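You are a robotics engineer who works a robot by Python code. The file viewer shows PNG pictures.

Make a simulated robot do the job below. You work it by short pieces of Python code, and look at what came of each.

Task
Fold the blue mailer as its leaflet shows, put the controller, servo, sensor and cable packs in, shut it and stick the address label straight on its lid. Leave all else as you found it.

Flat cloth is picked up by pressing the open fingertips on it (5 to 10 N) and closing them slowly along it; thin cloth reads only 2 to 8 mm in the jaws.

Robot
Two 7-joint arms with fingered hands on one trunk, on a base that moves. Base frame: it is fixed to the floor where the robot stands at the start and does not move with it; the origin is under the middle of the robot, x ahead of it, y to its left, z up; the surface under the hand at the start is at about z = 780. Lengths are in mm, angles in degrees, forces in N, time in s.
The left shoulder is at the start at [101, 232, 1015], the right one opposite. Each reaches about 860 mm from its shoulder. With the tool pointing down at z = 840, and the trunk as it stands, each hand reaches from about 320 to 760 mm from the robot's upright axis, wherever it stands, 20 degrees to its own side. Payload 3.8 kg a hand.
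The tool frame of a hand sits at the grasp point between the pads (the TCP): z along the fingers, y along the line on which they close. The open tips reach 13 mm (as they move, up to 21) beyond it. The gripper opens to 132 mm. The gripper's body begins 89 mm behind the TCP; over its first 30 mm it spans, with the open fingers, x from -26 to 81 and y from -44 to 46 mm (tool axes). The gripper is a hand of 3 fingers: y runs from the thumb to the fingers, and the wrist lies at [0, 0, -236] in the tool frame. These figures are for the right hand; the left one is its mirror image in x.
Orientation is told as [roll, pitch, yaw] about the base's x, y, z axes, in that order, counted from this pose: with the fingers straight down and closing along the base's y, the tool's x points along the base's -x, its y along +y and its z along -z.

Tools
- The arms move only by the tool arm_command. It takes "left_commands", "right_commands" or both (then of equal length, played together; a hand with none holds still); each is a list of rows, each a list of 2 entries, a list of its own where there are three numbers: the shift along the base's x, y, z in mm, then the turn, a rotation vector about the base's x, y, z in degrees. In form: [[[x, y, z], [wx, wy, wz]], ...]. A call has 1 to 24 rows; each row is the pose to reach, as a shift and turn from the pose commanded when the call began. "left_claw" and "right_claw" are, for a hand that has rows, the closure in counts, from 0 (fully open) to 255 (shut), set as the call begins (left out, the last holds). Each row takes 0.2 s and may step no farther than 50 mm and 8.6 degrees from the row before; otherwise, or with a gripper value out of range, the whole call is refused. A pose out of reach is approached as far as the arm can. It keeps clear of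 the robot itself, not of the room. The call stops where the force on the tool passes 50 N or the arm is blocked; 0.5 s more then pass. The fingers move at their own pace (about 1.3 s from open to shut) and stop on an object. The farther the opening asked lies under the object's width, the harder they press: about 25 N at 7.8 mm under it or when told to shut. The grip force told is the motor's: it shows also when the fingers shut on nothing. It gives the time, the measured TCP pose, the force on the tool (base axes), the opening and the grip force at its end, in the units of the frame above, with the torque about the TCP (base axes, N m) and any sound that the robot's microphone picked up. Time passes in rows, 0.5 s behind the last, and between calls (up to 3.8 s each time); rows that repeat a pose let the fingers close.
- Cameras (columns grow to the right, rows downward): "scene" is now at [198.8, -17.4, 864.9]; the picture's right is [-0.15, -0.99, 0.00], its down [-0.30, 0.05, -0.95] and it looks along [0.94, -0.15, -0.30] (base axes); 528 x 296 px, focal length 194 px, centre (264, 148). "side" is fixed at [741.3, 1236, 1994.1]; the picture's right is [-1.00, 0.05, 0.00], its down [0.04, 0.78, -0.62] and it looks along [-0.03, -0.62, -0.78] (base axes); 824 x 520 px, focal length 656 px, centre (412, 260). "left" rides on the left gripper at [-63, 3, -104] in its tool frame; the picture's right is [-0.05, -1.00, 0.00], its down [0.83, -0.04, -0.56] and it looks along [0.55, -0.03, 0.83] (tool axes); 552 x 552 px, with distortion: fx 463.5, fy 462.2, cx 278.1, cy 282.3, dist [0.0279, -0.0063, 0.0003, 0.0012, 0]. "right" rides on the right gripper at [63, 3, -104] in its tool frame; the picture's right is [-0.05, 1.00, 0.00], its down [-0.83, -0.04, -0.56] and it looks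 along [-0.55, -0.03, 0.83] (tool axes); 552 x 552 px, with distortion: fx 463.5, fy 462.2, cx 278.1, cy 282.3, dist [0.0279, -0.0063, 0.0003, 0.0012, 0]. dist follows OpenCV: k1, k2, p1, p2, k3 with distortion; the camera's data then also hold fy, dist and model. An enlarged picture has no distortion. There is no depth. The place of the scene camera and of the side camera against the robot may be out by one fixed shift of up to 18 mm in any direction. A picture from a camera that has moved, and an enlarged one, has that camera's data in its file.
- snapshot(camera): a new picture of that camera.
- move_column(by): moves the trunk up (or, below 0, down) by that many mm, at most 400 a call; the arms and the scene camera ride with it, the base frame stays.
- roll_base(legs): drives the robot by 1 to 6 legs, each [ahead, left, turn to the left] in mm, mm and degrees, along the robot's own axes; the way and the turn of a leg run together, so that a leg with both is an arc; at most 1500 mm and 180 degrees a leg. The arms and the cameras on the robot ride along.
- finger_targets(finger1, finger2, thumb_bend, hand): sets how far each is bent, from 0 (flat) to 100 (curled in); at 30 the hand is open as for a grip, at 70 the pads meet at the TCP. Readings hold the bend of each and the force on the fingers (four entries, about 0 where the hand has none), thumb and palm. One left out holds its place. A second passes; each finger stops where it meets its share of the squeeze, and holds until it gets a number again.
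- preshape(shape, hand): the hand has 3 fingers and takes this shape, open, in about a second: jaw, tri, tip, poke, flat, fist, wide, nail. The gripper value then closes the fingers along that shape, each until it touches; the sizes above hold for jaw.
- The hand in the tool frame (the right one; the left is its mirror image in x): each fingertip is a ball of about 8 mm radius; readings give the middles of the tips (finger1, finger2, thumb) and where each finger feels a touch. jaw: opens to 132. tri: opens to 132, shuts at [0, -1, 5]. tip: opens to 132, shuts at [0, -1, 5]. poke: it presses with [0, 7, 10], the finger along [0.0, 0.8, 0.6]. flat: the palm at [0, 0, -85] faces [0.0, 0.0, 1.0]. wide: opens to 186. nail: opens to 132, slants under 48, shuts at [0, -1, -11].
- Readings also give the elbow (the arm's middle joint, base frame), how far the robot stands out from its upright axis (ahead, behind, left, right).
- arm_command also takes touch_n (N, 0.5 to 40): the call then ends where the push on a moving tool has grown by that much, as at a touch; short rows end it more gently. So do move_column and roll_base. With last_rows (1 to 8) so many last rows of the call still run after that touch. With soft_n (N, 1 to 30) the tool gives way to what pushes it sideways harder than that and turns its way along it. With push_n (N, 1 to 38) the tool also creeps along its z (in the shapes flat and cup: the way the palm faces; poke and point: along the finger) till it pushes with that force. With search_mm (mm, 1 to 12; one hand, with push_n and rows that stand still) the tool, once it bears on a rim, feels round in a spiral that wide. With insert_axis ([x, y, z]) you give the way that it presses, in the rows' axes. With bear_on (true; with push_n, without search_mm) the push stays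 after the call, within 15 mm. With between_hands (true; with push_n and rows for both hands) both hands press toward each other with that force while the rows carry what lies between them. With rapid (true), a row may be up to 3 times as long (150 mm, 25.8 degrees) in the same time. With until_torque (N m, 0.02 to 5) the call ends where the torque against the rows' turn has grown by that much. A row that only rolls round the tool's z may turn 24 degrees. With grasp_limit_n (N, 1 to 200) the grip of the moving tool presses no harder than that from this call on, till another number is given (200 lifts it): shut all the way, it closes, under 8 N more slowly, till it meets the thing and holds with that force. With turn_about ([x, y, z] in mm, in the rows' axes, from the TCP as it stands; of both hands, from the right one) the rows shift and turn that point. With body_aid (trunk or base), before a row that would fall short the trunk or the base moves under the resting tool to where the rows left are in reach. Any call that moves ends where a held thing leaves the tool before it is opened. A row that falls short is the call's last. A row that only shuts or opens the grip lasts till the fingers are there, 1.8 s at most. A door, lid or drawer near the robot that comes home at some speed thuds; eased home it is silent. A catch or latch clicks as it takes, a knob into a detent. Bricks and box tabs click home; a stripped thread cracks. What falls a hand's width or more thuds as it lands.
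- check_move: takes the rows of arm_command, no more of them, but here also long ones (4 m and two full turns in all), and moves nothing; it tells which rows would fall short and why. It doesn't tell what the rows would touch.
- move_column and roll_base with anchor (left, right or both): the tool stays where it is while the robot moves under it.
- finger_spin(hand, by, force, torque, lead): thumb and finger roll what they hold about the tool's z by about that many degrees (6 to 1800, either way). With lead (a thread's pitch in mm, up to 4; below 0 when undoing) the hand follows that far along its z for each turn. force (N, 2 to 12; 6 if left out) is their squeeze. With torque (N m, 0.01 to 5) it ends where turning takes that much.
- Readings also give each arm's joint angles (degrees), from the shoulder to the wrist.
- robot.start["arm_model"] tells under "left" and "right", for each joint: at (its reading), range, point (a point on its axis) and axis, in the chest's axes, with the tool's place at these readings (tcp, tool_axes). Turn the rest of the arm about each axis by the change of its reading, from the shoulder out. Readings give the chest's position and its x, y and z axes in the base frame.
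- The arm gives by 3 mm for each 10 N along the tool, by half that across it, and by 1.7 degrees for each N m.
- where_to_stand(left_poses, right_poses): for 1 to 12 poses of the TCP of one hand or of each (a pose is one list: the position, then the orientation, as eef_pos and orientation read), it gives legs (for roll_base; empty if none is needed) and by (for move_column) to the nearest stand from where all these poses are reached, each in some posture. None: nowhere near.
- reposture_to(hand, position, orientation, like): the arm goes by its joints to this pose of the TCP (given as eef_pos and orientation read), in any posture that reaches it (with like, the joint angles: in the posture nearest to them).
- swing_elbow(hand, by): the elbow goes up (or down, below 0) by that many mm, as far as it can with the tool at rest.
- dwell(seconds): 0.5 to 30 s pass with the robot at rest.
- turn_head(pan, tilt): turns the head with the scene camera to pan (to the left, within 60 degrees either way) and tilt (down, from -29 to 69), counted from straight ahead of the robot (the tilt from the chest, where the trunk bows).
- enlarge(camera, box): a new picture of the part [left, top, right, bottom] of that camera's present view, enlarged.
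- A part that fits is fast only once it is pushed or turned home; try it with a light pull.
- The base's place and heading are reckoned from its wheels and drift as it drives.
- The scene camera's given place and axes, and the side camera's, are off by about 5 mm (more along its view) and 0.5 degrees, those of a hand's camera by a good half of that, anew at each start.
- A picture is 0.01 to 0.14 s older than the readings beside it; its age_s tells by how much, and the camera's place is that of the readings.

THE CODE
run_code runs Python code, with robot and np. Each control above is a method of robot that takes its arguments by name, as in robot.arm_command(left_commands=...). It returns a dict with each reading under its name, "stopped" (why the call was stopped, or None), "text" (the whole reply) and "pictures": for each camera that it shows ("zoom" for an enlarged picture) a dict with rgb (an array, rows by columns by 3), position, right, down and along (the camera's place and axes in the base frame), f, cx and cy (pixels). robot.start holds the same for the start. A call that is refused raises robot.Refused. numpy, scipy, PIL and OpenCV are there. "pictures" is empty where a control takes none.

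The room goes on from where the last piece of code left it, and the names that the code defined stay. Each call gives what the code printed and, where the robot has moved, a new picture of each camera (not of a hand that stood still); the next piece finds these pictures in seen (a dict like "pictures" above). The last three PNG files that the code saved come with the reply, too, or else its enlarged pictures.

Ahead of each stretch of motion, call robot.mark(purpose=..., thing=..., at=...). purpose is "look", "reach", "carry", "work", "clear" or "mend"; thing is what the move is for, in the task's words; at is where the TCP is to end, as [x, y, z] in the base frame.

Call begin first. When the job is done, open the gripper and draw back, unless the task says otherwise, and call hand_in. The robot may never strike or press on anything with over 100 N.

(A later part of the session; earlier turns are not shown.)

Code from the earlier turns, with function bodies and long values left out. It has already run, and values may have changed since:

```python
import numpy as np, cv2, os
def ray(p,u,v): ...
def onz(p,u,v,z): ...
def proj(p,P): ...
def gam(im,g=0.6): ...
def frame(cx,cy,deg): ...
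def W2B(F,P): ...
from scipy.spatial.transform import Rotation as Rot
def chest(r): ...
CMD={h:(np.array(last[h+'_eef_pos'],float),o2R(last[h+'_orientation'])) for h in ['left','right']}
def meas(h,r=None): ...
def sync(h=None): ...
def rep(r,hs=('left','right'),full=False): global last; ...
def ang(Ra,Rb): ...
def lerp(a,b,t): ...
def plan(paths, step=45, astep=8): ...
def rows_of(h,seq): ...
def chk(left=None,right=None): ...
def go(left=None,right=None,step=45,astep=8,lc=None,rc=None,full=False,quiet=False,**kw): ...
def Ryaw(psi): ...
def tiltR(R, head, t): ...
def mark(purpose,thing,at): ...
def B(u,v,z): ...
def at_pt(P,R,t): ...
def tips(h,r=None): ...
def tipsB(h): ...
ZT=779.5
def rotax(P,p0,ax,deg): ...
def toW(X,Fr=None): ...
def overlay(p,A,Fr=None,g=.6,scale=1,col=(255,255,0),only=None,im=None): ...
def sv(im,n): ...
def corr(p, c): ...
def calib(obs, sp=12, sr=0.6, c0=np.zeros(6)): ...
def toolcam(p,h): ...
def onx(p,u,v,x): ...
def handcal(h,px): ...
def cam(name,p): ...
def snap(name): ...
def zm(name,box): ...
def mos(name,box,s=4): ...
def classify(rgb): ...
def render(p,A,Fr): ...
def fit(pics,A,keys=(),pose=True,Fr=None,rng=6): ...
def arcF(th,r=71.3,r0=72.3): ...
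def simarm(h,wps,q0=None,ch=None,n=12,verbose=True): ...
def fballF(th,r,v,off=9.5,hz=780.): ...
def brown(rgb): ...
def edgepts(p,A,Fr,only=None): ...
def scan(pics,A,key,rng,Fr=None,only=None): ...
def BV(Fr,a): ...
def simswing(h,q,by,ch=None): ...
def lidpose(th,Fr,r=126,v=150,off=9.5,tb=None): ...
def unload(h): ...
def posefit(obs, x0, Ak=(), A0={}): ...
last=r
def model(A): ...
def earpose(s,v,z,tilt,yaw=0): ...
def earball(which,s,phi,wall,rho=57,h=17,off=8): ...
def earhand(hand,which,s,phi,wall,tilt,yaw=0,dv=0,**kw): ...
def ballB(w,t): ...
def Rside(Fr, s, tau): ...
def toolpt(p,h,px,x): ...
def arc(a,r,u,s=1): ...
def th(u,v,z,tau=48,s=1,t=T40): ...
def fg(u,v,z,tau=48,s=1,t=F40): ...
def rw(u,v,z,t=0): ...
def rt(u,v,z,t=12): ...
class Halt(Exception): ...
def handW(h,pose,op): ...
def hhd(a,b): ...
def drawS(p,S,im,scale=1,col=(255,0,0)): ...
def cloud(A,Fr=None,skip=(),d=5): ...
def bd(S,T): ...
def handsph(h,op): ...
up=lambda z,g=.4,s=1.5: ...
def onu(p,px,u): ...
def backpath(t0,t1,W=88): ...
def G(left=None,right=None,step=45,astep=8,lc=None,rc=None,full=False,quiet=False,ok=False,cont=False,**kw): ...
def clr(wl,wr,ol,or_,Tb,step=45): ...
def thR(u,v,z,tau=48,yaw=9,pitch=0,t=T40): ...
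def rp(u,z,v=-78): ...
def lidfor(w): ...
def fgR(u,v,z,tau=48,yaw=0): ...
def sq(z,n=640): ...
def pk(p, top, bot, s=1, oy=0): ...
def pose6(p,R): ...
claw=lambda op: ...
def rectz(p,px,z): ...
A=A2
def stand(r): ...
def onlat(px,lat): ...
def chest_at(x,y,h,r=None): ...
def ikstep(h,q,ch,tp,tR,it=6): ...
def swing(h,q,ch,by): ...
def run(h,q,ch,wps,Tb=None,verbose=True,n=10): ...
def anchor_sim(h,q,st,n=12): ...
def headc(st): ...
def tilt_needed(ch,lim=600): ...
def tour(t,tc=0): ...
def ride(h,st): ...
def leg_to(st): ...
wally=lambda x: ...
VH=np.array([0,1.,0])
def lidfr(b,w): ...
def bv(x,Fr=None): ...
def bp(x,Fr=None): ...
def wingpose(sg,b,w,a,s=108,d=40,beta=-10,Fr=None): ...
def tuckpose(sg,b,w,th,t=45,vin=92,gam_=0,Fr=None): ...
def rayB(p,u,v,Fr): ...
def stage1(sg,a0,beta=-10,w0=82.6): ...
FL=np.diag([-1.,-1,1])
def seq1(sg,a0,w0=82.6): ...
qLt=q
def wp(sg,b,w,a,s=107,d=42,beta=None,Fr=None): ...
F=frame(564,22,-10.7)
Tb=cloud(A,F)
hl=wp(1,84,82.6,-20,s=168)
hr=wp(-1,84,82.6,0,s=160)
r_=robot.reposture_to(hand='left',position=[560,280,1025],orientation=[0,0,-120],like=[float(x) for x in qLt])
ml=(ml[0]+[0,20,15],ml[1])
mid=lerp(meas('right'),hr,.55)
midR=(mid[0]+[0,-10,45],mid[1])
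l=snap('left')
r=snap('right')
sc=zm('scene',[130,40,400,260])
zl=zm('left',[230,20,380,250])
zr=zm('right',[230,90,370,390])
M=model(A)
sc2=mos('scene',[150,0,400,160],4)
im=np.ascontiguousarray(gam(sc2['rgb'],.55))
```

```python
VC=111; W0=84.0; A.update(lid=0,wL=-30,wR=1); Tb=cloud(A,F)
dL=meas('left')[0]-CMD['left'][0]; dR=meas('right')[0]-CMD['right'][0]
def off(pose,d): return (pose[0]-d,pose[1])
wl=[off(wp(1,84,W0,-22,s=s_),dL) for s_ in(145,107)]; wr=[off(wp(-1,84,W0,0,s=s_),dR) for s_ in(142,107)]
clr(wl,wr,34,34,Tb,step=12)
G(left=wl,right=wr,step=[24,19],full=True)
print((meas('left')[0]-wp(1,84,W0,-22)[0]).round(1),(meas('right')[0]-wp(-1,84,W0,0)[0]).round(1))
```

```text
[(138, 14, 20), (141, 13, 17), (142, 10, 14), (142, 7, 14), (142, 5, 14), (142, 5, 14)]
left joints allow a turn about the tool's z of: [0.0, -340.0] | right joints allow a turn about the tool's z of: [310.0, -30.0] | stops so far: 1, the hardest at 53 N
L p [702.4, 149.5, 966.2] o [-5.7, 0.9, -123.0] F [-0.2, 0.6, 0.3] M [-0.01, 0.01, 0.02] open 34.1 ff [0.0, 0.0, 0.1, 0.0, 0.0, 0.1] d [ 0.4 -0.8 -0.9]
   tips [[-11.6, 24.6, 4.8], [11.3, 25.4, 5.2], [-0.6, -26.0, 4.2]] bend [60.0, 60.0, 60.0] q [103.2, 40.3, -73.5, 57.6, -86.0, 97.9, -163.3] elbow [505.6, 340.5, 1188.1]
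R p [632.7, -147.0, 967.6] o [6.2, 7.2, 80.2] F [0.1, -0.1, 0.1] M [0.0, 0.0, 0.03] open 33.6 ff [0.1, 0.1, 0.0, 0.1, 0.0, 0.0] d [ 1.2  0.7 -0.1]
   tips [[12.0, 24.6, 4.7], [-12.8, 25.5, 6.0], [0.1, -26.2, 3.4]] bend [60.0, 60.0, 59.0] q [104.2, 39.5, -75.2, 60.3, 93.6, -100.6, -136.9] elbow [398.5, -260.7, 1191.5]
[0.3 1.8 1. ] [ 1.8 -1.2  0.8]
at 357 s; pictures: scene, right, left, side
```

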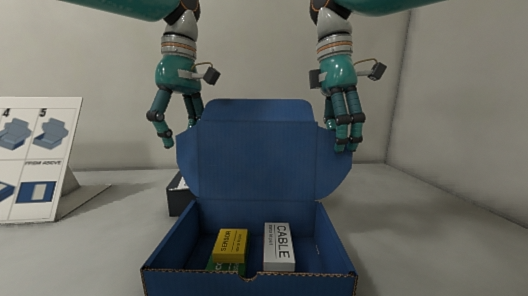

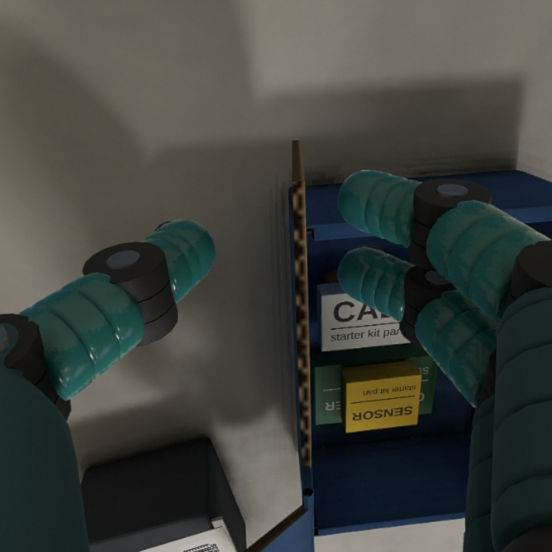

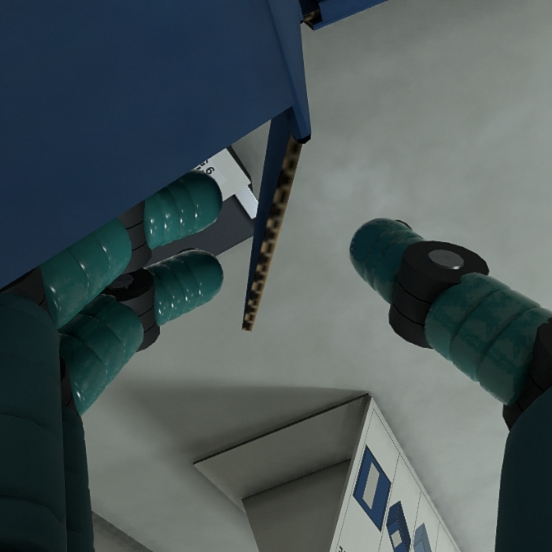

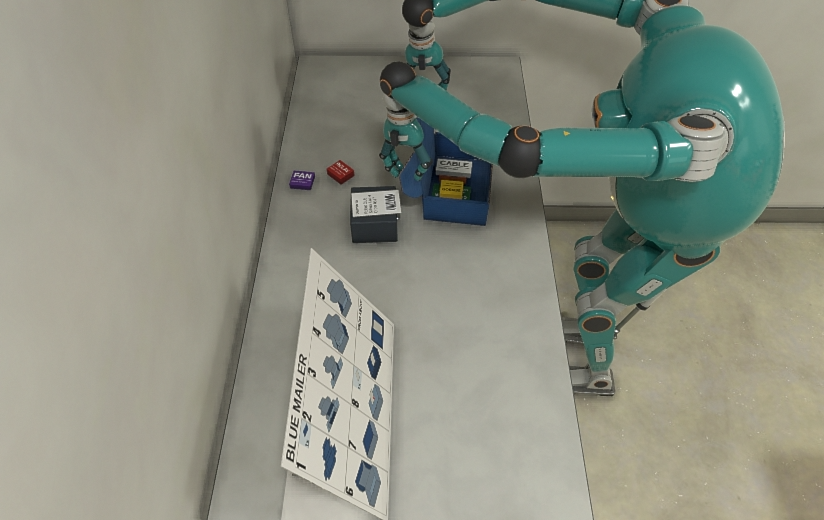

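```python
pl=CMD['left']; pr=(CMD['right'][0]+5*CMD['right'][1][:,1],CMD['right'][1])
G(left=[pl]*5,right=[pr]*5,lc=255,rc=255,grasp_limit_n=12,full=True,cont=True)
l=snap('left');r=snap('right');sc=mos('scene',[150,90,400,296],4)
sv(np.hstack([up(l,.5,1.4),up(r,.5,1.4)]),'a.png'); sv(gam(sc['rgb'],.55),'b.png')
```

```text
left joints allow a turn about the tool's z of: [0.0, -340.0] | right joints allow a turn about the tool's z of: [310.0, -30.0] | stops so far: 1, the hardest at 53 N
L p [702.4, 149.3, 966.1] o [-5.7, 0.8, -123.0] F [0.6, -0.5, 0.9] M [0.0, 0.0, 0.0] open 0.2 ff [1.1, 0.9, 0.0, 0.0, 1.2, 0.0] d [ 0.4 -1.  -1. ]
   tips [[-11.5, 7.3, 5.8], [11.9, 7.5, 6.0], [0.4, -10.3, 5.0]] bend [70.0, 70.0, 70.0] q [103.2, 40.3, -73.4, 57.5, -86.0, 97.9, -163.3] elbow [508.2, 340.8, 1187.3]
R p [629.2, -146.0, 967.8] o [6.2, 7.1, 80.1] F [-0.1, 0.8, 1.1] M [-0.01, 0.01, 0.02] open 0.1 ff [1.8, 0.7, 0.0, 0.1, 2.2, 0.0] d [ 2.6  0.7 -0.4]
   tips [[12.3, 7.9, 6.0], [-11.8, 9.3, 6.5], [-0.2, -8.4, 5.1]] bend [69.0, 69.0, 70.0] q [104.0, 40.3, -74.9, 62.4, 93.8, -100.7, -135.7] elbow [394.3, -261.6, 1192.7]
at 358 s; pictures: scene, right, left, side, a.png, b.png
```

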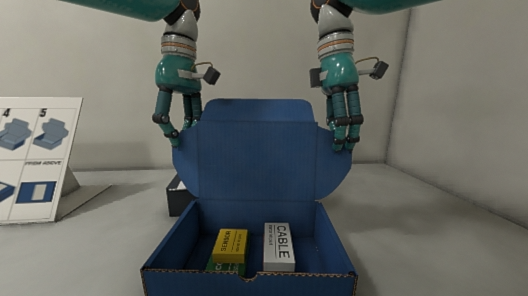

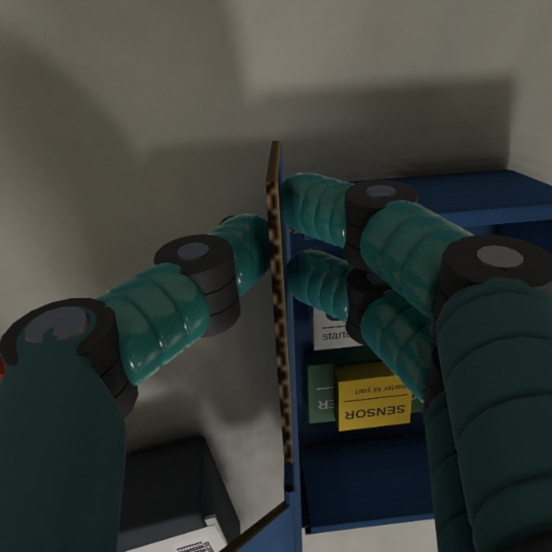

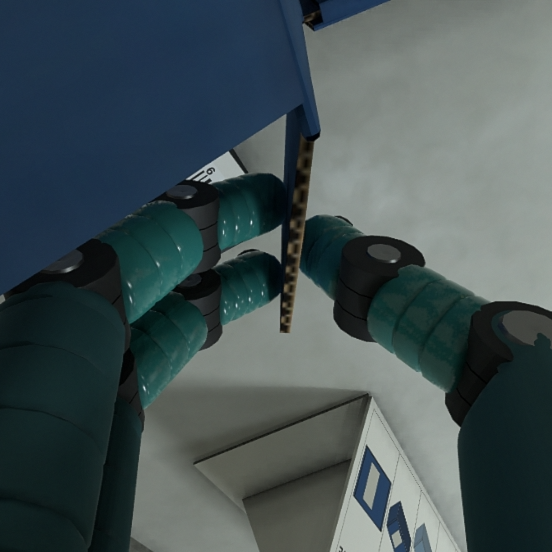

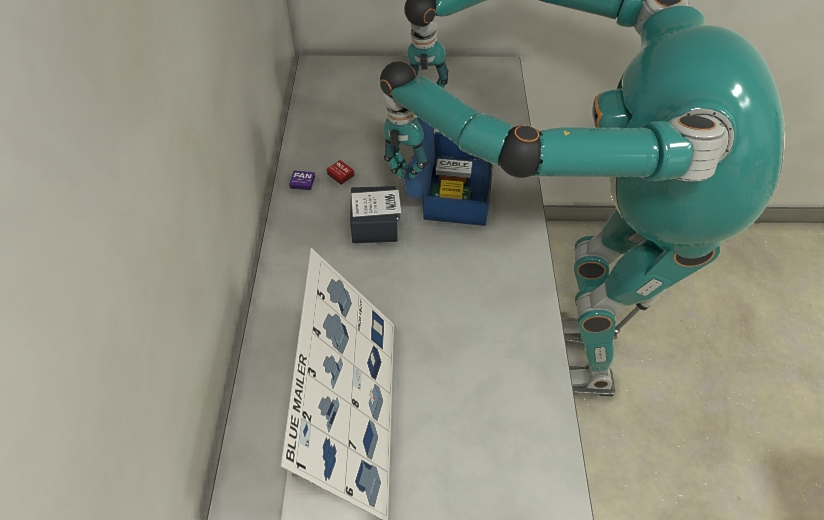

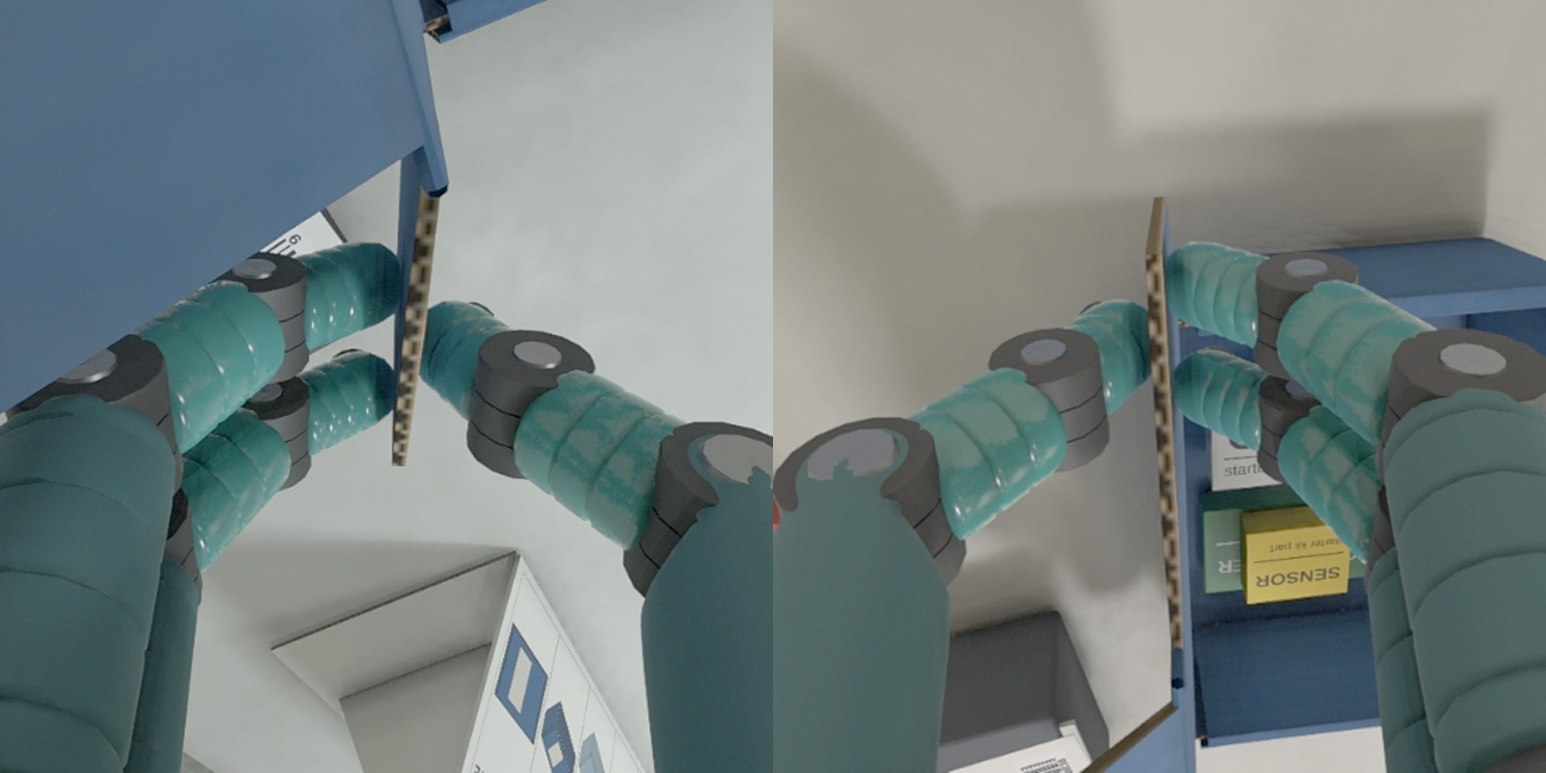

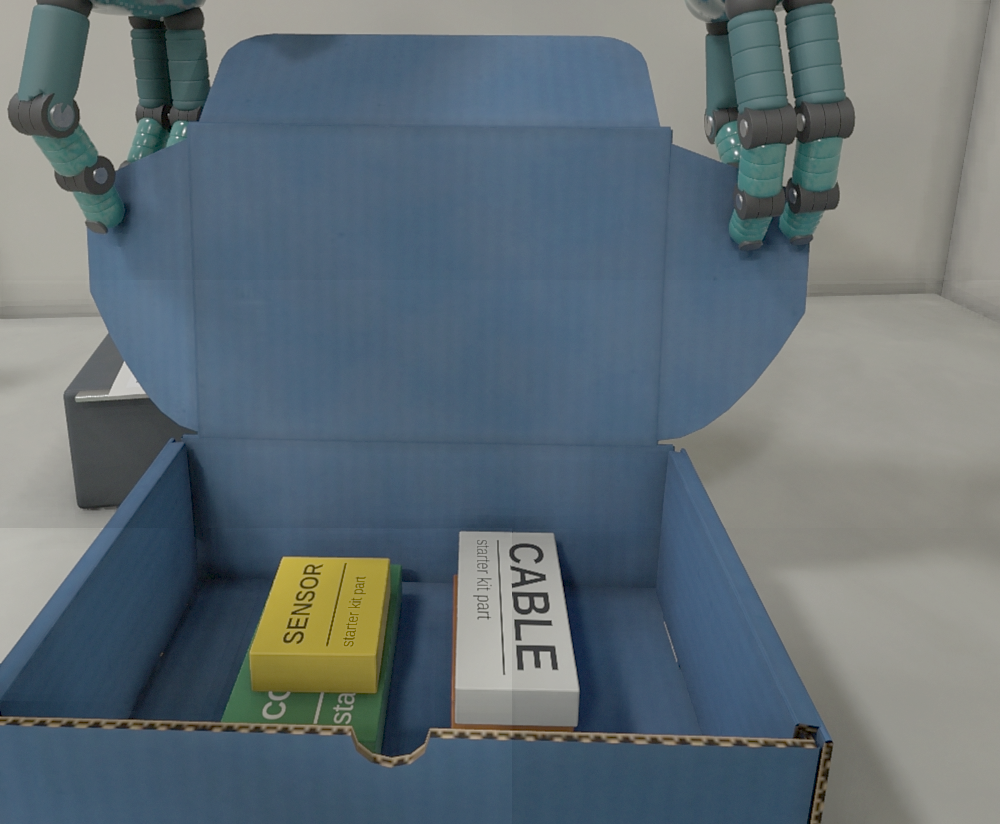

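```python
def crease(h,p_,pc,pt,sg,a):
    H,es,n=lidfr(84,W0); a_=np.radians(a); ed=bv(sg*np.cos(a_)*VH+np.sin(a_)*n); es=bv(es)
    o,d1=ray(p_,*pc); _,d2=ray(p_,*pt)
    M=np.array([[-d1@es,d2@es],[-d1@ed,d2@ed]]); t=np.linalg.solve(M,[23.5,-65.5]); Pt=o+t[1]*d2; Pc=o+t[0]*d1
    pin=tips(h); pin=(pin[:2].mean(0)+pin[2])/2
    print(h,'top',(W2B(F,Pt)-[0,0,ZT]).round(1),'corner',(W2B(F,Pc)-[0,0,ZT]).round(1),'pinch',(W2B(F,pin)-[0,0,ZT]).round(1),'d',round((pin-Pt)@ed,1),'s',round(141+(pin-Pt)@es,1)); return Pt
PR_=crease('right',r,(273,182),(288,463),-1,0); PL_=crease('left',l,(285,332),(307,138),1,-22)
print(np.linalg.norm(PR_-PL_))
for h in('left','right'): print(h,'y axis in box frame',np.round([meas(h)[1][:,1]@F['u'],meas(h)[1][:,1]@F['v'],meas(h)[1][2,1]],3))
for px in((189,124),(668,128),(197,433),(660,440),(89,176),(811,188)):
    o,d=rayB(sc,*px,F); uu=97.5 if px[1]<150 else 83.7 if px[1]>400 else (119 if px[0]<200 else 94); print(px,(o+d*(uu-o[0])/d[0]-[0,0,ZT]).round(1))
```

```text
right top [  99.4 -110.2  216.6] corner [  97.3 -175.7  193.2] pinch [  94.6 -153.7  182.7] d 43.5 s 106.8
left top [ 98.  114.5 215.2] corner [119.6 175.4 189.3] pinch [110.7 151.9 181.3] d 40.7 s 108.6
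224.68784168626328
left y axis in box frame [ 0.921 -0.376 -0.099]
right y axis in box frame [-0.994 -0.001  0.107]
(189, 124) [ 97.5 111.5 224.4]
(668, 128) [  97.5 -108.3  224.9]
(197, 433) [ 83.7 114.2  74.2]
(660, 440) [  83.7 -112.1   76. ]
(89, 176) [119.  172.4 195.6]
(811, 188) [  94.  -174.   198.7]
at 358 s; pictures: none, as the robot has not moved
```

```python
def rot_about(pose,c,axis,deg):
    Q=Rot.from_rotvec(np.array(axis)/np.linalg.norm(axis)*np.radians(deg)).as_matrix(); return (c+Q@(pose[0]-c),Q@pose[1])
ES=bv(lidfr(84,W0)[1]); CR=B(94.5,-110.7,ZT+182.7); CL=B(94.7,113.2,ZT+181.5)
M0={'left':meas('left'),'right':meas('right')}
def foldpose(a): # a: angle of both wings
    return rot_about(M0['left'],CL,ES,a+22),rot_about(M0['right'],CR,ES,-a)
def follow(poses,**kw):
    dL=meas('left')[0]-CMD['left'][0]; dR=meas('right')[0]-CMD['right'][0]
    G(left=[off(p[0],dL) for p in poses],right=[off(p[1],dR) for p in poses],cont=True,**kw)
    print('err',[(W2B(F,meas(h)[0])-W2B(F,poses[-1][i][0])).round(1) for i,h in enumerate(('left','right'))])
mark('work','lid wings',foldpose(97)[1][0])
ps=[(foldpose(-22+8*(i+1))[0],foldpose(5*(i+1))[1]) for i in range(8)]
follow(ps,astep=8.2,full=True)
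```

```text
left joints allow a turn about the tool's z of: [80.0, -270.0] | right joints allow a turn about the tool's z of: [270.0, -80.0] | stops so far: 1, the hardest at 53 N
L p [659.1, 151.2, 970.4] o [-4.4, 7.2, -59.1] F [-0.6, 4.0, 0.6] M [0.03, -0.01, -0.06] open 0.2 ff [5.0, 7.2, 0.0, 0.0, 10.9, 0.1] d [ 0.5 -1.4 -1.3]
   tips [[-11.3, 4.7, 5.0], [12.4, 7.6, 5.6], [-0.1, -9.8, 4.3]] bend [71.0, 70.0, 69.0] q [102.6, 44.9, -74.4, 69.2, -81.2, 98.5, -92.0] elbow [503.7, 366.4, 1197.5]
R p [600.3, -134.9, 969.7] o [5.0, 11.2, 40.3] F [0.2, -2.9, 1.9] M [0.02, 0.0, 0.05] open 0.1 ff [3.5, 6.9, 0.1, 0.0, 12.1, 0.0] d [-1.6 -2.8 -1.4]
   tips [[10.9, 5.8, 4.2], [-11.9, 7.9, 5.8], [0.5, -8.0, 3.4]] bend [71.0, 70.0, 70.0] q [103.3, 41.8, -75.0, 66.2, 99.0, -102.4, -92.9] elbow [390.7, -270.2, 1195.6]
err [array([ 0.2, -0.4, -0.2]), array([-3.4, -4.2, -0.9])]
at 361 s; pictures: scene, right, left, side
```

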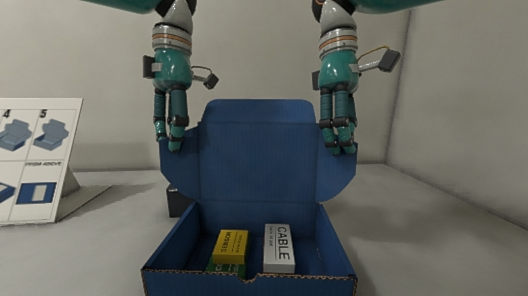

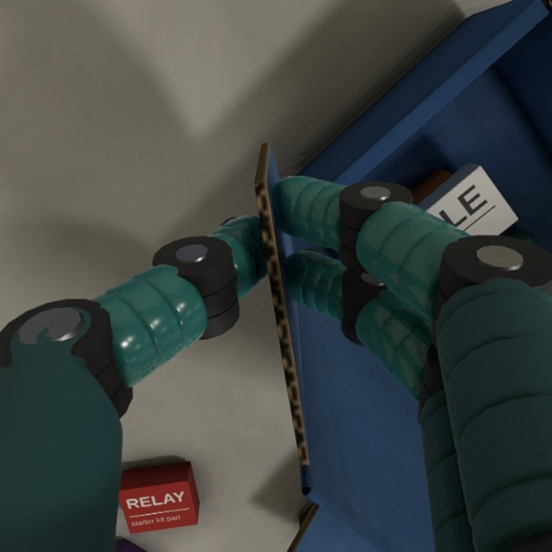

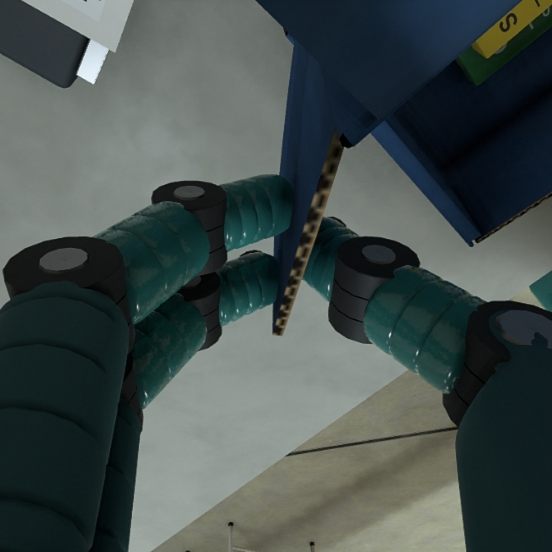

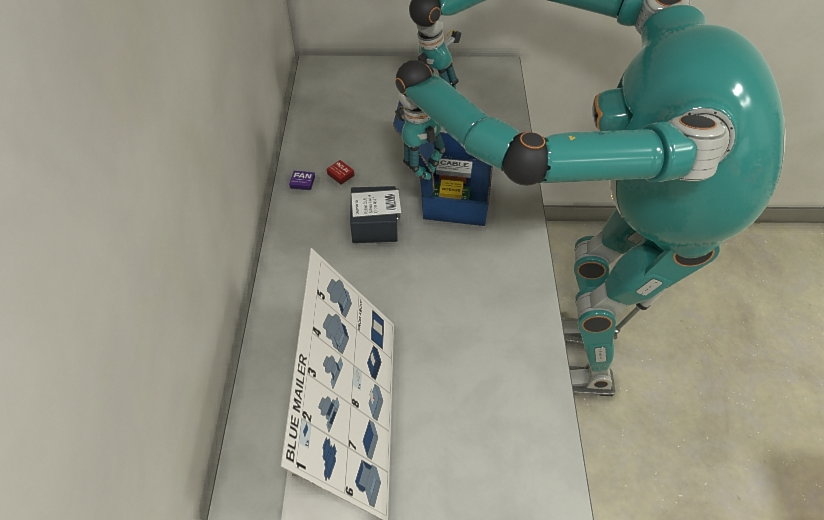

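```python
def pinchpt(pose): return pose[0]+4.5*pose[1][:,2]
def foldpose2(a,lead=5):
    pl_,pr_=foldpose(a); return rot_about(pl_,pinchpt(pl_),ES,lead),rot_about(pr_,pinchpt(pr_),ES,-lead)
ps=[foldpose2(a,min(5,i+1)) for i,a in enumerate(np.linspace(47,88,7))]
follow(ps,astep=8.4,full=True)
l=snap('left');r=snap('right');sc=mos('scene',[150,90,400,296],4)
sv(gam(sc['rgb'],.5),'b.png')
```

```text
left joints allow a turn about the tool's z of: [130.0, -210.0] | right joints allow a turn about the tool's z of: [230.0, -130.0] | stops so far: 1, the hardest at 53 N
L p [639.4, 126.6, 973.0] o [0.4, 9.2, -8.3] F [-1.7, -0.5, 1.3] M [0.01, 0.01, -0.1] open 0.2 ff [3.6, 8.3, 0.0, 0.1, 11.8, 0.0] d [ 0.8 -1.  -0.4]
   tips [[-11.3, 4.7, 5.0], [11.7, 8.3, 4.9], [-0.1, -9.8, 4.3]] bend [71.0, 70.0, 69.0] q [104.9, 44.4, -77.0, 71.6, -76.1, 95.9, -38.1] elbow [502.1, 358.1, 1202.3]
R p [597.4, -95.4, 972.9] o [-0.1, 13.1, -13.8] F [1.0, -0.1, -0.9] M [0.04, 0.01, 0.07] open 0.1 ff [3.7, 7.5, 0.0, 0.0, 11.7, 0.0] d [ 0.6  0.1 -0.7]
   tips [[10.9, 5.8, 4.2], [-11.9, 7.9, 5.8], [0.5, -8.0, 3.4]] bend [71.0, 70.0, 70.0] q [103.9, 40.6, -74.3, 66.0, 104.6, -99.8, -37.7] elbow [393.7, -265.7, 1193.6]
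err [array([0.2, 0.4, 0.8]), array([1.5, 3.2, 0.7])]
at 362 s; pictures: scene, right, left, side, b.png
```

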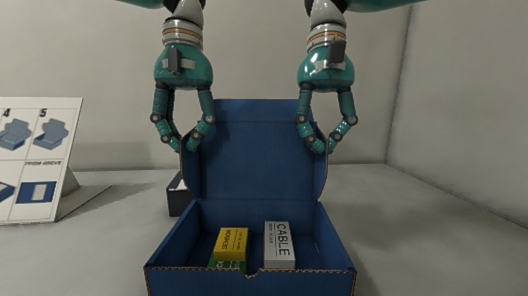

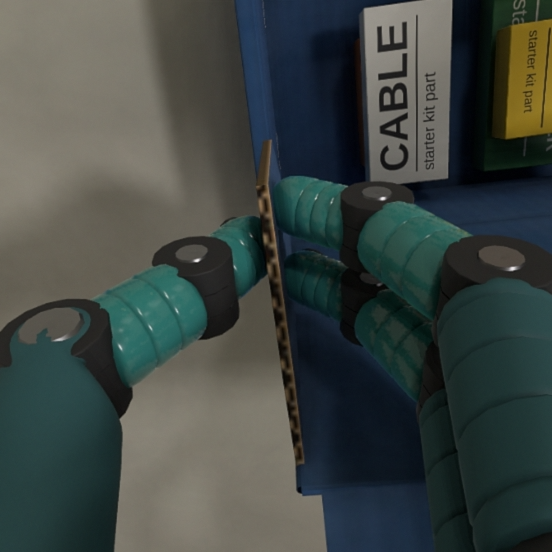

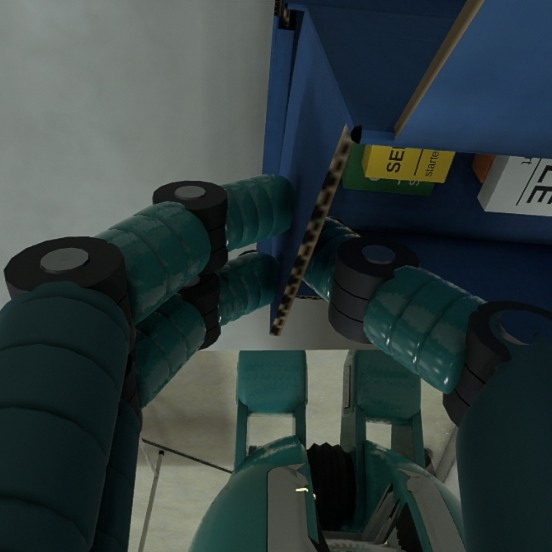

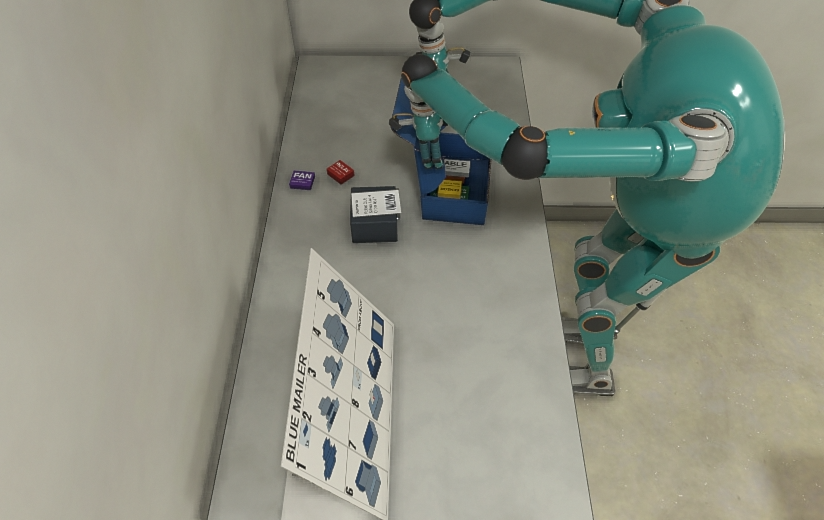

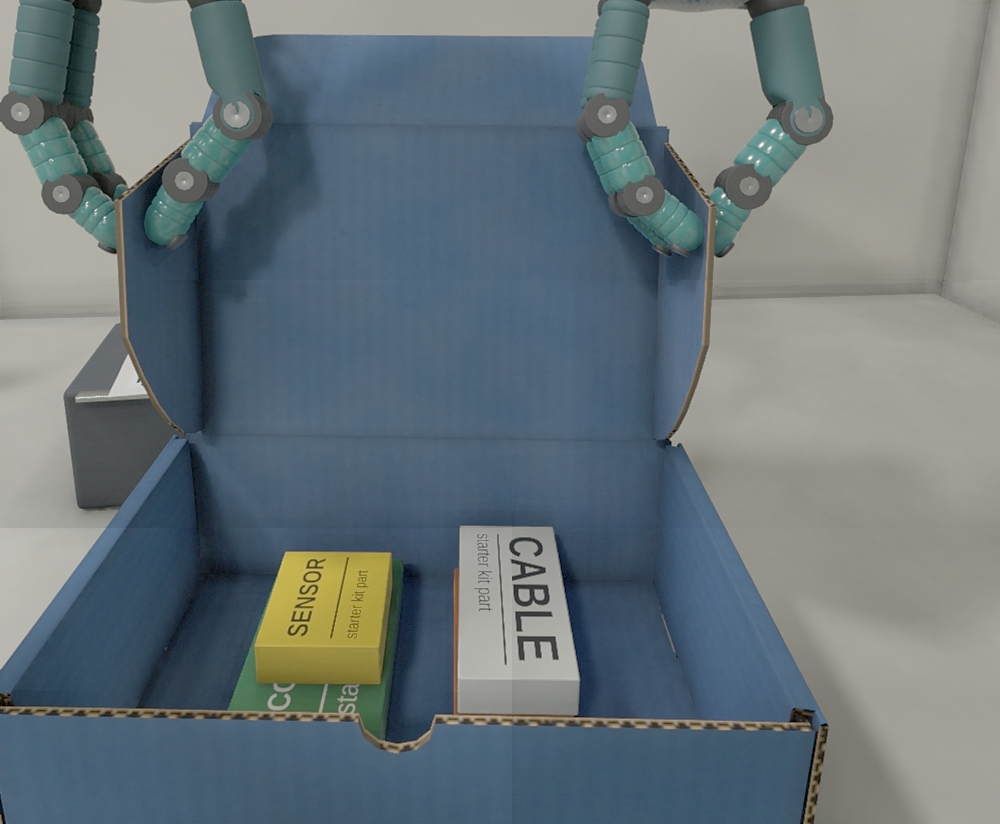

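```python
def onuB(p_,px,uu,Fr=None):
    o,d=rayB(p_,*px,Fr or F); return (o+d*(uu-o[0])/d[0]-[0,0,ZT]).round(1)
def onzB(p_,px,z_,Fr=None): return (W2B(Fr or F,onz(p_,*px,ZT+z_))-[0,0,ZT]).round(1)
for n,px,uu in(('L corner',(120,200),30),('L low corner',(126,335),25),('R corner',(712,205),30),('R low corner',(707,345),25),('L crease top',(192,124),97),('R crease top',(666,128),97),('L inner wall back',(190,442),80),('R inner wall back',(667,446),80)):
    print(n,onuB(sc,px,uu))
for n,px in(('rim FR outer',(828,727)),('notch L',(359,716)),('notch R',(435,718)),('R inner front',(790,712)),('L inner front',(13,695))): print(n,onzB(sc,px,77))
print([W2B(F,t_).round(1) for t_ in tips('left')],[W2B(F,t_).round(1) for t_ in tips('right')])
zl=zm('scene',[165,170,225,215]); zr=zm('scene',[295,170,355,215]); sv(np.vstack([up(zl,.45,1.7),up(zr,.45,1.7)]),'a.png')
```

```text
L corner [ 30.  115.1 202.9]
L low corner [ 25.  115.7 149.4]
R corner [  30.  -110.7  204. ]
R low corner [  25.  -112.1  149.8]
L crease top [ 97.  109.9 224.9]
R crease top [  97.  -107.3  225.3]
L inner wall back [ 80.  116.5  71.7]
R inner wall back [  80.  -114.7   75.4]
rim FR outer [ -77.1 -123.5   77. ]
notch L [-78.6   8.8  77. ]
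notch R [-78.4 -12.9  77. ]
R inner front [ -72.4 -114.7   77. ]
L inner front [-75.4 111.   77. ]
[array([ 64.8, 121.9, 966.3]), array([ 42. , 124.6, 970.1]), array([ 54.5, 107. , 968.7])] [array([  43.4, -102.7,  971.3]), array([  65.3, -101.8,  964.5]), array([  52.9, -117.1,  969.7])]
at 362 s; pictures: a.png
```

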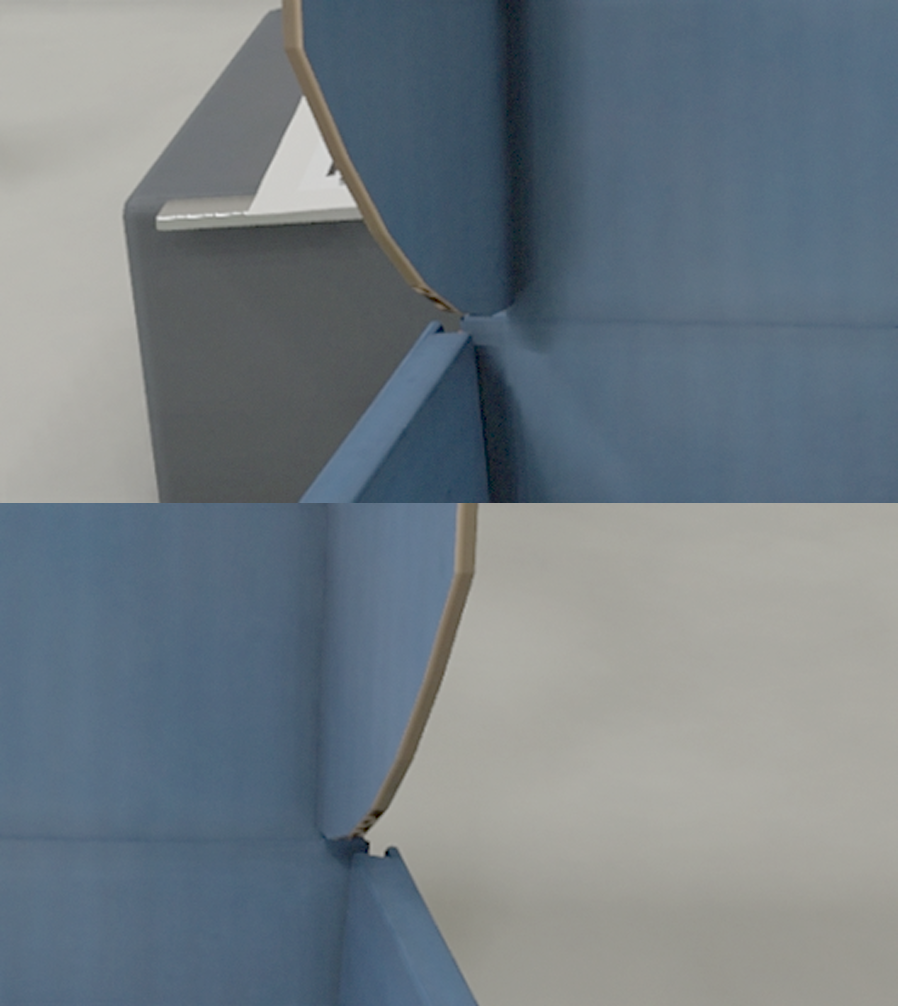

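```python
ch=chest(last); qR=np.array(last['right_joint angles'])
for sh in(0,-30):
  F2=frame(*(F['c']+3*F['u']+sh*F['v'])[:2],F['deg'])
  for flip in(0,1):
    print('shift',sh,'flip',flip)
    tp=lambda *a,**k:(lambda x:(x[0],x[1]@FL if flip else x[1]))(tuckpose(-1,*a,Fr=F2,**k))
    W=[wp(-1,88,114,95,Fr=F2),wp(-1,90,134,95,Fr=F2),wp(-1,90,134,90,s=144,d=46,beta=-12,Fr=F2)]
    pre=tp(90,134,-43,vin=150); m=lerp(W[-1],pre,.5); m=(m[0]+bv([0,-45,0]),m[1])
    W+=[m,pre,tp(90,134,-43),tp(90,134,0),tp(90,137,40),tp(90,143,75),tp(90,143,50,vin=150)]
    run('right',qR,ch,W)
```

```text
shift 0 flip 0
[542. -85. 941.] wall 171 err 0.0 forearm 999 q [100.  56. -78. 116.  77. -81.  -1.] el [ 348. -344. 1198.]
[516. -80. 908.] wall 166 err 0.0 forearm 999 q [ 95.  55. -86. 134.  44. -86.  21.] el [ 349. -346. 1164.]
[488. -78. 932.] wall 167 err 0.0 forearm 999 q [ 99.  57. -83. 137.  55. -88.  17.] el [ 346. -348. 1190.]
[ 492. -146.  970.] wall 65 err 0.0 forearm 999 q [ 81.  83. -66. 109. 127. -60. -18.] el [ 218. -441. 1185.]
[ 513. -126. 1008.] wall 62 err 0.0 forearm 999 q [ 43.  68. -35.  96. 164. -59.  -7.] el [ 182. -434. 1043.]
[ 523.  -69. 1008.] wall 71 err 0.0 forearm 999 q [ 47.  63. -39. 100. 160. -50.  -4.] el [ 206. -420. 1031.]
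[493. -63. 996.] wall 85 err 0.0 forearm 999 q [ 37.  59. -28. 106. 149. -51. -40.] el [ 174. -413.  993.]
[473. -59. 961.] wall 92 err 0.0 forearm 999 q [ 28.  50. -19. 106. 137. -57. -79.] el [ 146. -386.  943.]
[472. -59. 919.] wall 119 err 0.0 forearm 999 q [  24.   40.  -14.  101.  127.  -65. -120.] el [ 134. -347.  902.]
[ 453. -114.  937.] wall 113 err 0.0 forearm 999 q [ 22.  50. -12. 101. 138. -67. -99.] el [ 113. -386.  936.]
shift 0 flip 1
[542. -85. 941.] wall 171 err 0.0 forearm 999 q [100.  56. -78. 116.  77. -81.  -1.] el [ 348. -344. 1198.]
[516. -80. 908.] wall 166 err 0.0 forearm 999 q [ 95.  55. -86. 134.  44. -86.  21.] el [ 349. -346. 1164.]
[488. -78. 932.] wall 167 err 0.0 forearm 999 q [ 99.  57. -83. 137.  55. -88.  17.] el [ 346. -348. 1190.]
[ 492. -146.  970.] wall 123 err 0.0 forearm 999 q [  27.   12.   23.  134.   61.  -99. -104.] el [ 161. -223.  845.]
[ 513. -126. 1008.] wall 277 err 0.0 forearm 999 q [  40.   13.   28.   96.  101. -105. -148.] el [ 234. -229.  874.]
[ 523.  -69. 1008.] wall 282 err 0.0 forearm 999 q [  40.    7.   23.   99.   95. -101. -147.] el [ 237. -196.  868.]
[493. -63. 996.] wall 313 err 62.4 forearm 999 q [  36.    6.   23.  115.   93. -102. -172.] el [ 216. -188.  856.]
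[473. -59. 961.] wall 318 err 228.9 forearm 999 q [  36.    6.   23.  134.   92. -102. -172.] el [ 216. -188.  856.]
[472. -59. 919.] wall 318 err 388.3 forearm 999 q [  36.    6.   23.  134.   92. -102. -172.] el [ 216. -188.  856.]
[ 453. -114.  937.] wall 318 err 379.5 forearm 999 q [  36.    6.   23.  134.   92. -102. -172.] el [ 216. -188.  856.]
shift -30 flip 0
[ 537. -114.  941.] wall 148 err 0.0 forearm 999 q [ 99.  61. -77. 118.  77. -80.  -4.] el [ 328. -366. 1198.]
[ 510. -109.  908.] wall 139 err 0.0 forearm 999 q [ 92.  61. -84. 137.  42. -84.  18.] el [ 323. -373. 1162.]
[ 482. -108.  932.] wall 138 err 0.0 forearm 999 q [ 96.  63. -82. 140.  54. -86.  13.] el [ 320. -375. 1188.]
[ 486. -175.  970.] wall 59 err 0.0 forearm 999 q [ 81.  86. -67. 107. 130. -61. -24.] el [ 201. -446. 1194.]
[ 507. -155. 1008.] wall 57 err 0.0 forearm 999 q [ 40.  68. -30.  93. 162. -64.  -6.] el [ 170. -436. 1040.]
[ 518.  -98. 1008.] wall 68 err 0.0 forearm 999 q [ 44.  64. -34.  98. 159. -56.  -3.] el [ 191. -425. 1028.]
[487. -92. 996.] wall 80 err 0.0 forearm 999 q [ 33.  59. -22. 104. 148. -57. -39.] el [ 159. -415.  989.]
[468. -89. 961.] wall 89 err 0.0 forearm 999 q [ 26.  50. -14. 104. 137. -62. -78.] el [ 133. -386.  940.]
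[466. -88. 919.] wall 118 err 0.0 forearm 999 q [  23.   40.   -9.   99.  127.  -71. -120.] el [ 125. -347.  901.]
[ 448. -144.  937.] wall 113 err 0.0 forearm 999 q [ 20.  49.  -7.  98. 138. -73. -99.] el [ 105. -385.  935.]
shift -30 flip 1
[ 537. -114.  941.] wall 148 err 0.0 forearm 999 q [ 99.  61. -77. 118.  77. -80.  -4.] el [ 328. -366. 1198.]
[ 510. -109.  908.] wall 139 err 0.0 forearm 999 q [ 92.  61. -84. 137.  42. -84.  18.] el [ 323. -373. 1162.]
[ 482. -108.  932.] wall 138 err 0.0 forearm 999 q [ 96.  63. -82. 140.  54. -86.  13.] el [ 320. -375. 1188.]
[ 486. -175.  970.] wall 113 err 1.7 forearm 999 q [  24.   20.   25.  132.   68.  -94. -103.] el [ 140. -264.  854.]
[ 507. -155. 1008.] wall 237 err 0.0 forearm 999 q [  39.   19.   27.   93.  106. -104. -149.] el [ 224. -261.  881.]
[ 518.  -98. 1008.] wall 249 err 0.0 forearm 999 q [  39.   13.   22.   98.  101.  -99. -148.] el [ 228. -229.  871.]
[487. -92. 996.] wall 279 err 77.7 forearm 999 q [  35.   11.   25.  116.   98. -101. -169.] el [ 211. -218.  860.]
[468. -89. 961.] wall 288 err 239.7 forearm 999 q [  36.   11.   25.  139.   92. -101. -169.] el [ 211. -218.  860.]
[466. -88. 919.] wall 288 err 394.0 forearm 999 q [  36.   11.   25.  139.   92. -101. -169.] el [ 211. -218.  860.]
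[ 448. -144.  937.] wall 288 err 385.8 forearm 999 q [  36.   11.   25.  139.   92. -101. -169.] el [ 211. -218.  860.]
at 362 s; pictures: none, as the robot has not moved
```

```python
PLf,PRf=foldpose2(97.5,6)[0],foldpose2(96.5,5)[1]
H0=B(82.5,0,ZT+76.5); AX=-F['v']   # positive turn shuts the lid
print(W2B(F,rot_about(PLf,H0,AX,50)[0]))
def swingpose(w,sh=0):
    k=(w-W0)/50; t_=-2*min(k,1)*F['u']+sh*F['v']
    return tuple((lambda x:(x[0]+t_,x[1]))(rot_about(p,H0,AX,w-W0)) for p in(PLf,PRf))
mark('work','lid',swingpose(134)[1][0])
follow([(foldpose2(93,6)[0],foldpose2(93,5)[1]),swingpose(W0)]+[swingpose(w) for w in(89,94,99,104)],astep=8.4,full=True)
sc=mos('scene',[150,90,400,296],4); sv(gam(sc['rgb'],.5),'b.png')
```

```text
[-24.46404343 109.53869121 909.26332512]
left joints allow a turn about the tool's z of: [160.0, -170.0] | right joints allow a turn about the tool's z of: [180.0, -160.0] | stops so far: 1, the hardest at 53 N
L p [601.0, 125.6, 957.1] o [-3.4, -10.7, 2.8] F [0.1, -1.3, 1.1] M [0.03, 0.04, -0.09] open 0.2 ff [2.5, 8.8, 0.0, 0.0, 12.5, 0.0] d [ 2.  -2.1  1.1]
   tips [[-11.3, 4.7, 5.0], [11.7, 8.3, 4.9], [-0.1, -9.8, 4.3]] bend [71.0, 70.0, 69.0] q [103.0, 56.4, -78.6, 106.1, -93.2, 80.3, -4.4] elbow [487.1, 429.5, 1210.7]
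R p [558.9, -84.0, 956.0] o [2.8, -6.5, -22.0] F [0.0, -0.7, -0.4] M [0.03, 0.0, 0.08] open 0.1 ff [2.8, 8.5, 0.0, 0.0, 11.3, 0.1] d [0.9 1.1 0.1]
   tips [[10.9, 5.8, 4.2], [-12.4, 9.3, 5.8], [0.5, -8.0, 3.4]] bend [71.0, 69.0, 70.0] q [101.8, 53.8, -76.1, 102.4, 90.0, -83.0, -7.3] elbow [357.2, -331.8, 1203.7]
err [array([ 1.4, -0.9,  1.5]), array([0.2, 1. , 0.8])]
at 364 s; pictures: scene, right, left, side, b.png
```

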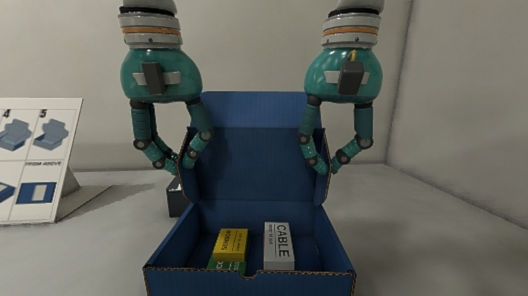

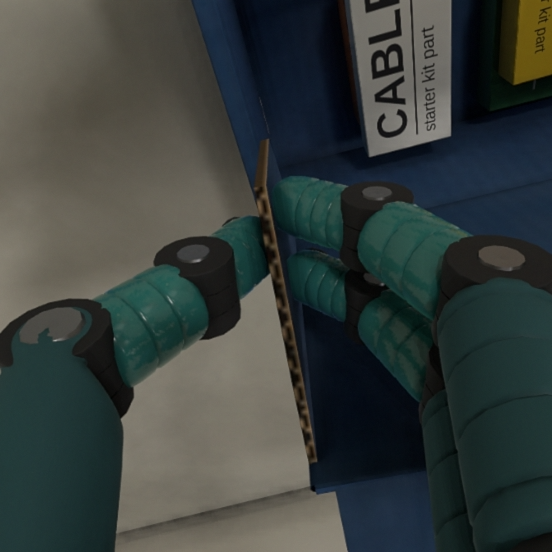

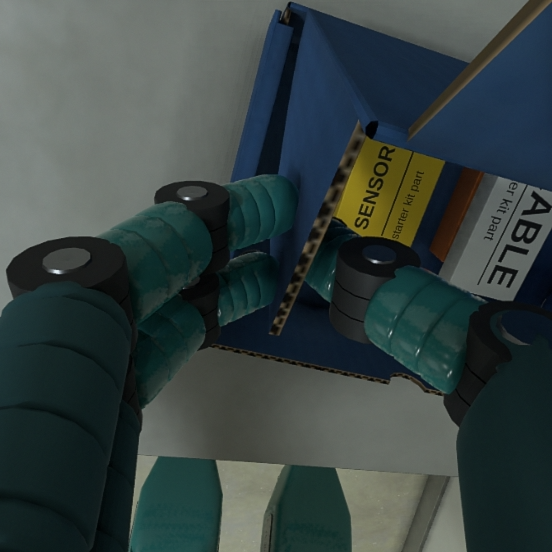

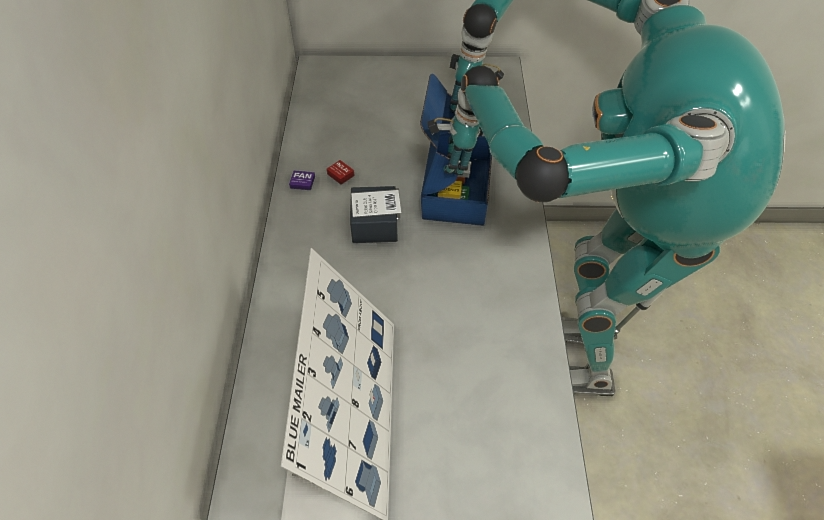

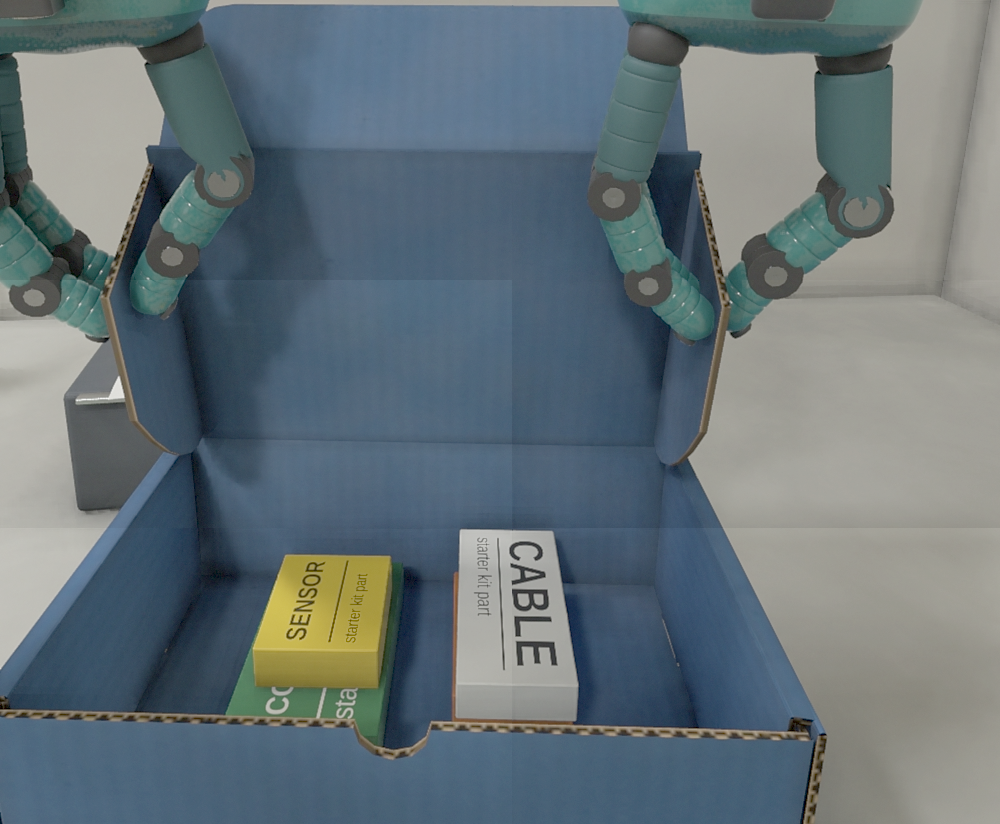

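```python
zr=zm('right',[190,60,330,260]); z1=zm('scene',[295,170,355,215]); z2=zm('scene',[165,170,225,215])
sv(up(zr,.45,1.4),'a.png'); sv(np.vstack([up(z2,.45,1.7),up(z1,.45,1.7)]),'b.png')
print([W2B(F,t_).round(1) for t_ in tips('left')],[W2B(F,t_).round(1) for t_ in tips('right')])
for n,px in(('rim FR outer',(826,738)),('notch L',(355,721)),('notch R',(432,724)),('R inner front',(790,720)),('L inner front',(10,698))): print(n,onzB(sc,px,77))
```

```text
[array([ 27.8, 115.8, 954. ]), array([  5. , 114. , 949.6]), array([ 20.2,  99.1, 953.5])] [array([  5.7, -97.2, 950.9]), array([ 29.2, -98.2, 952.1]), array([  13.1, -112.8,  952.2])]
rim FR outer [ -79.7 -122.    77. ]
notch L [-79.3   9.9  77. ]
notch R [-79.5 -12.   77. ]
R inner front [ -74.1 -114.2   77. ]
L inner front [-75.5 112.2  77. ]
at 364 s; pictures: a.png, b.png
```

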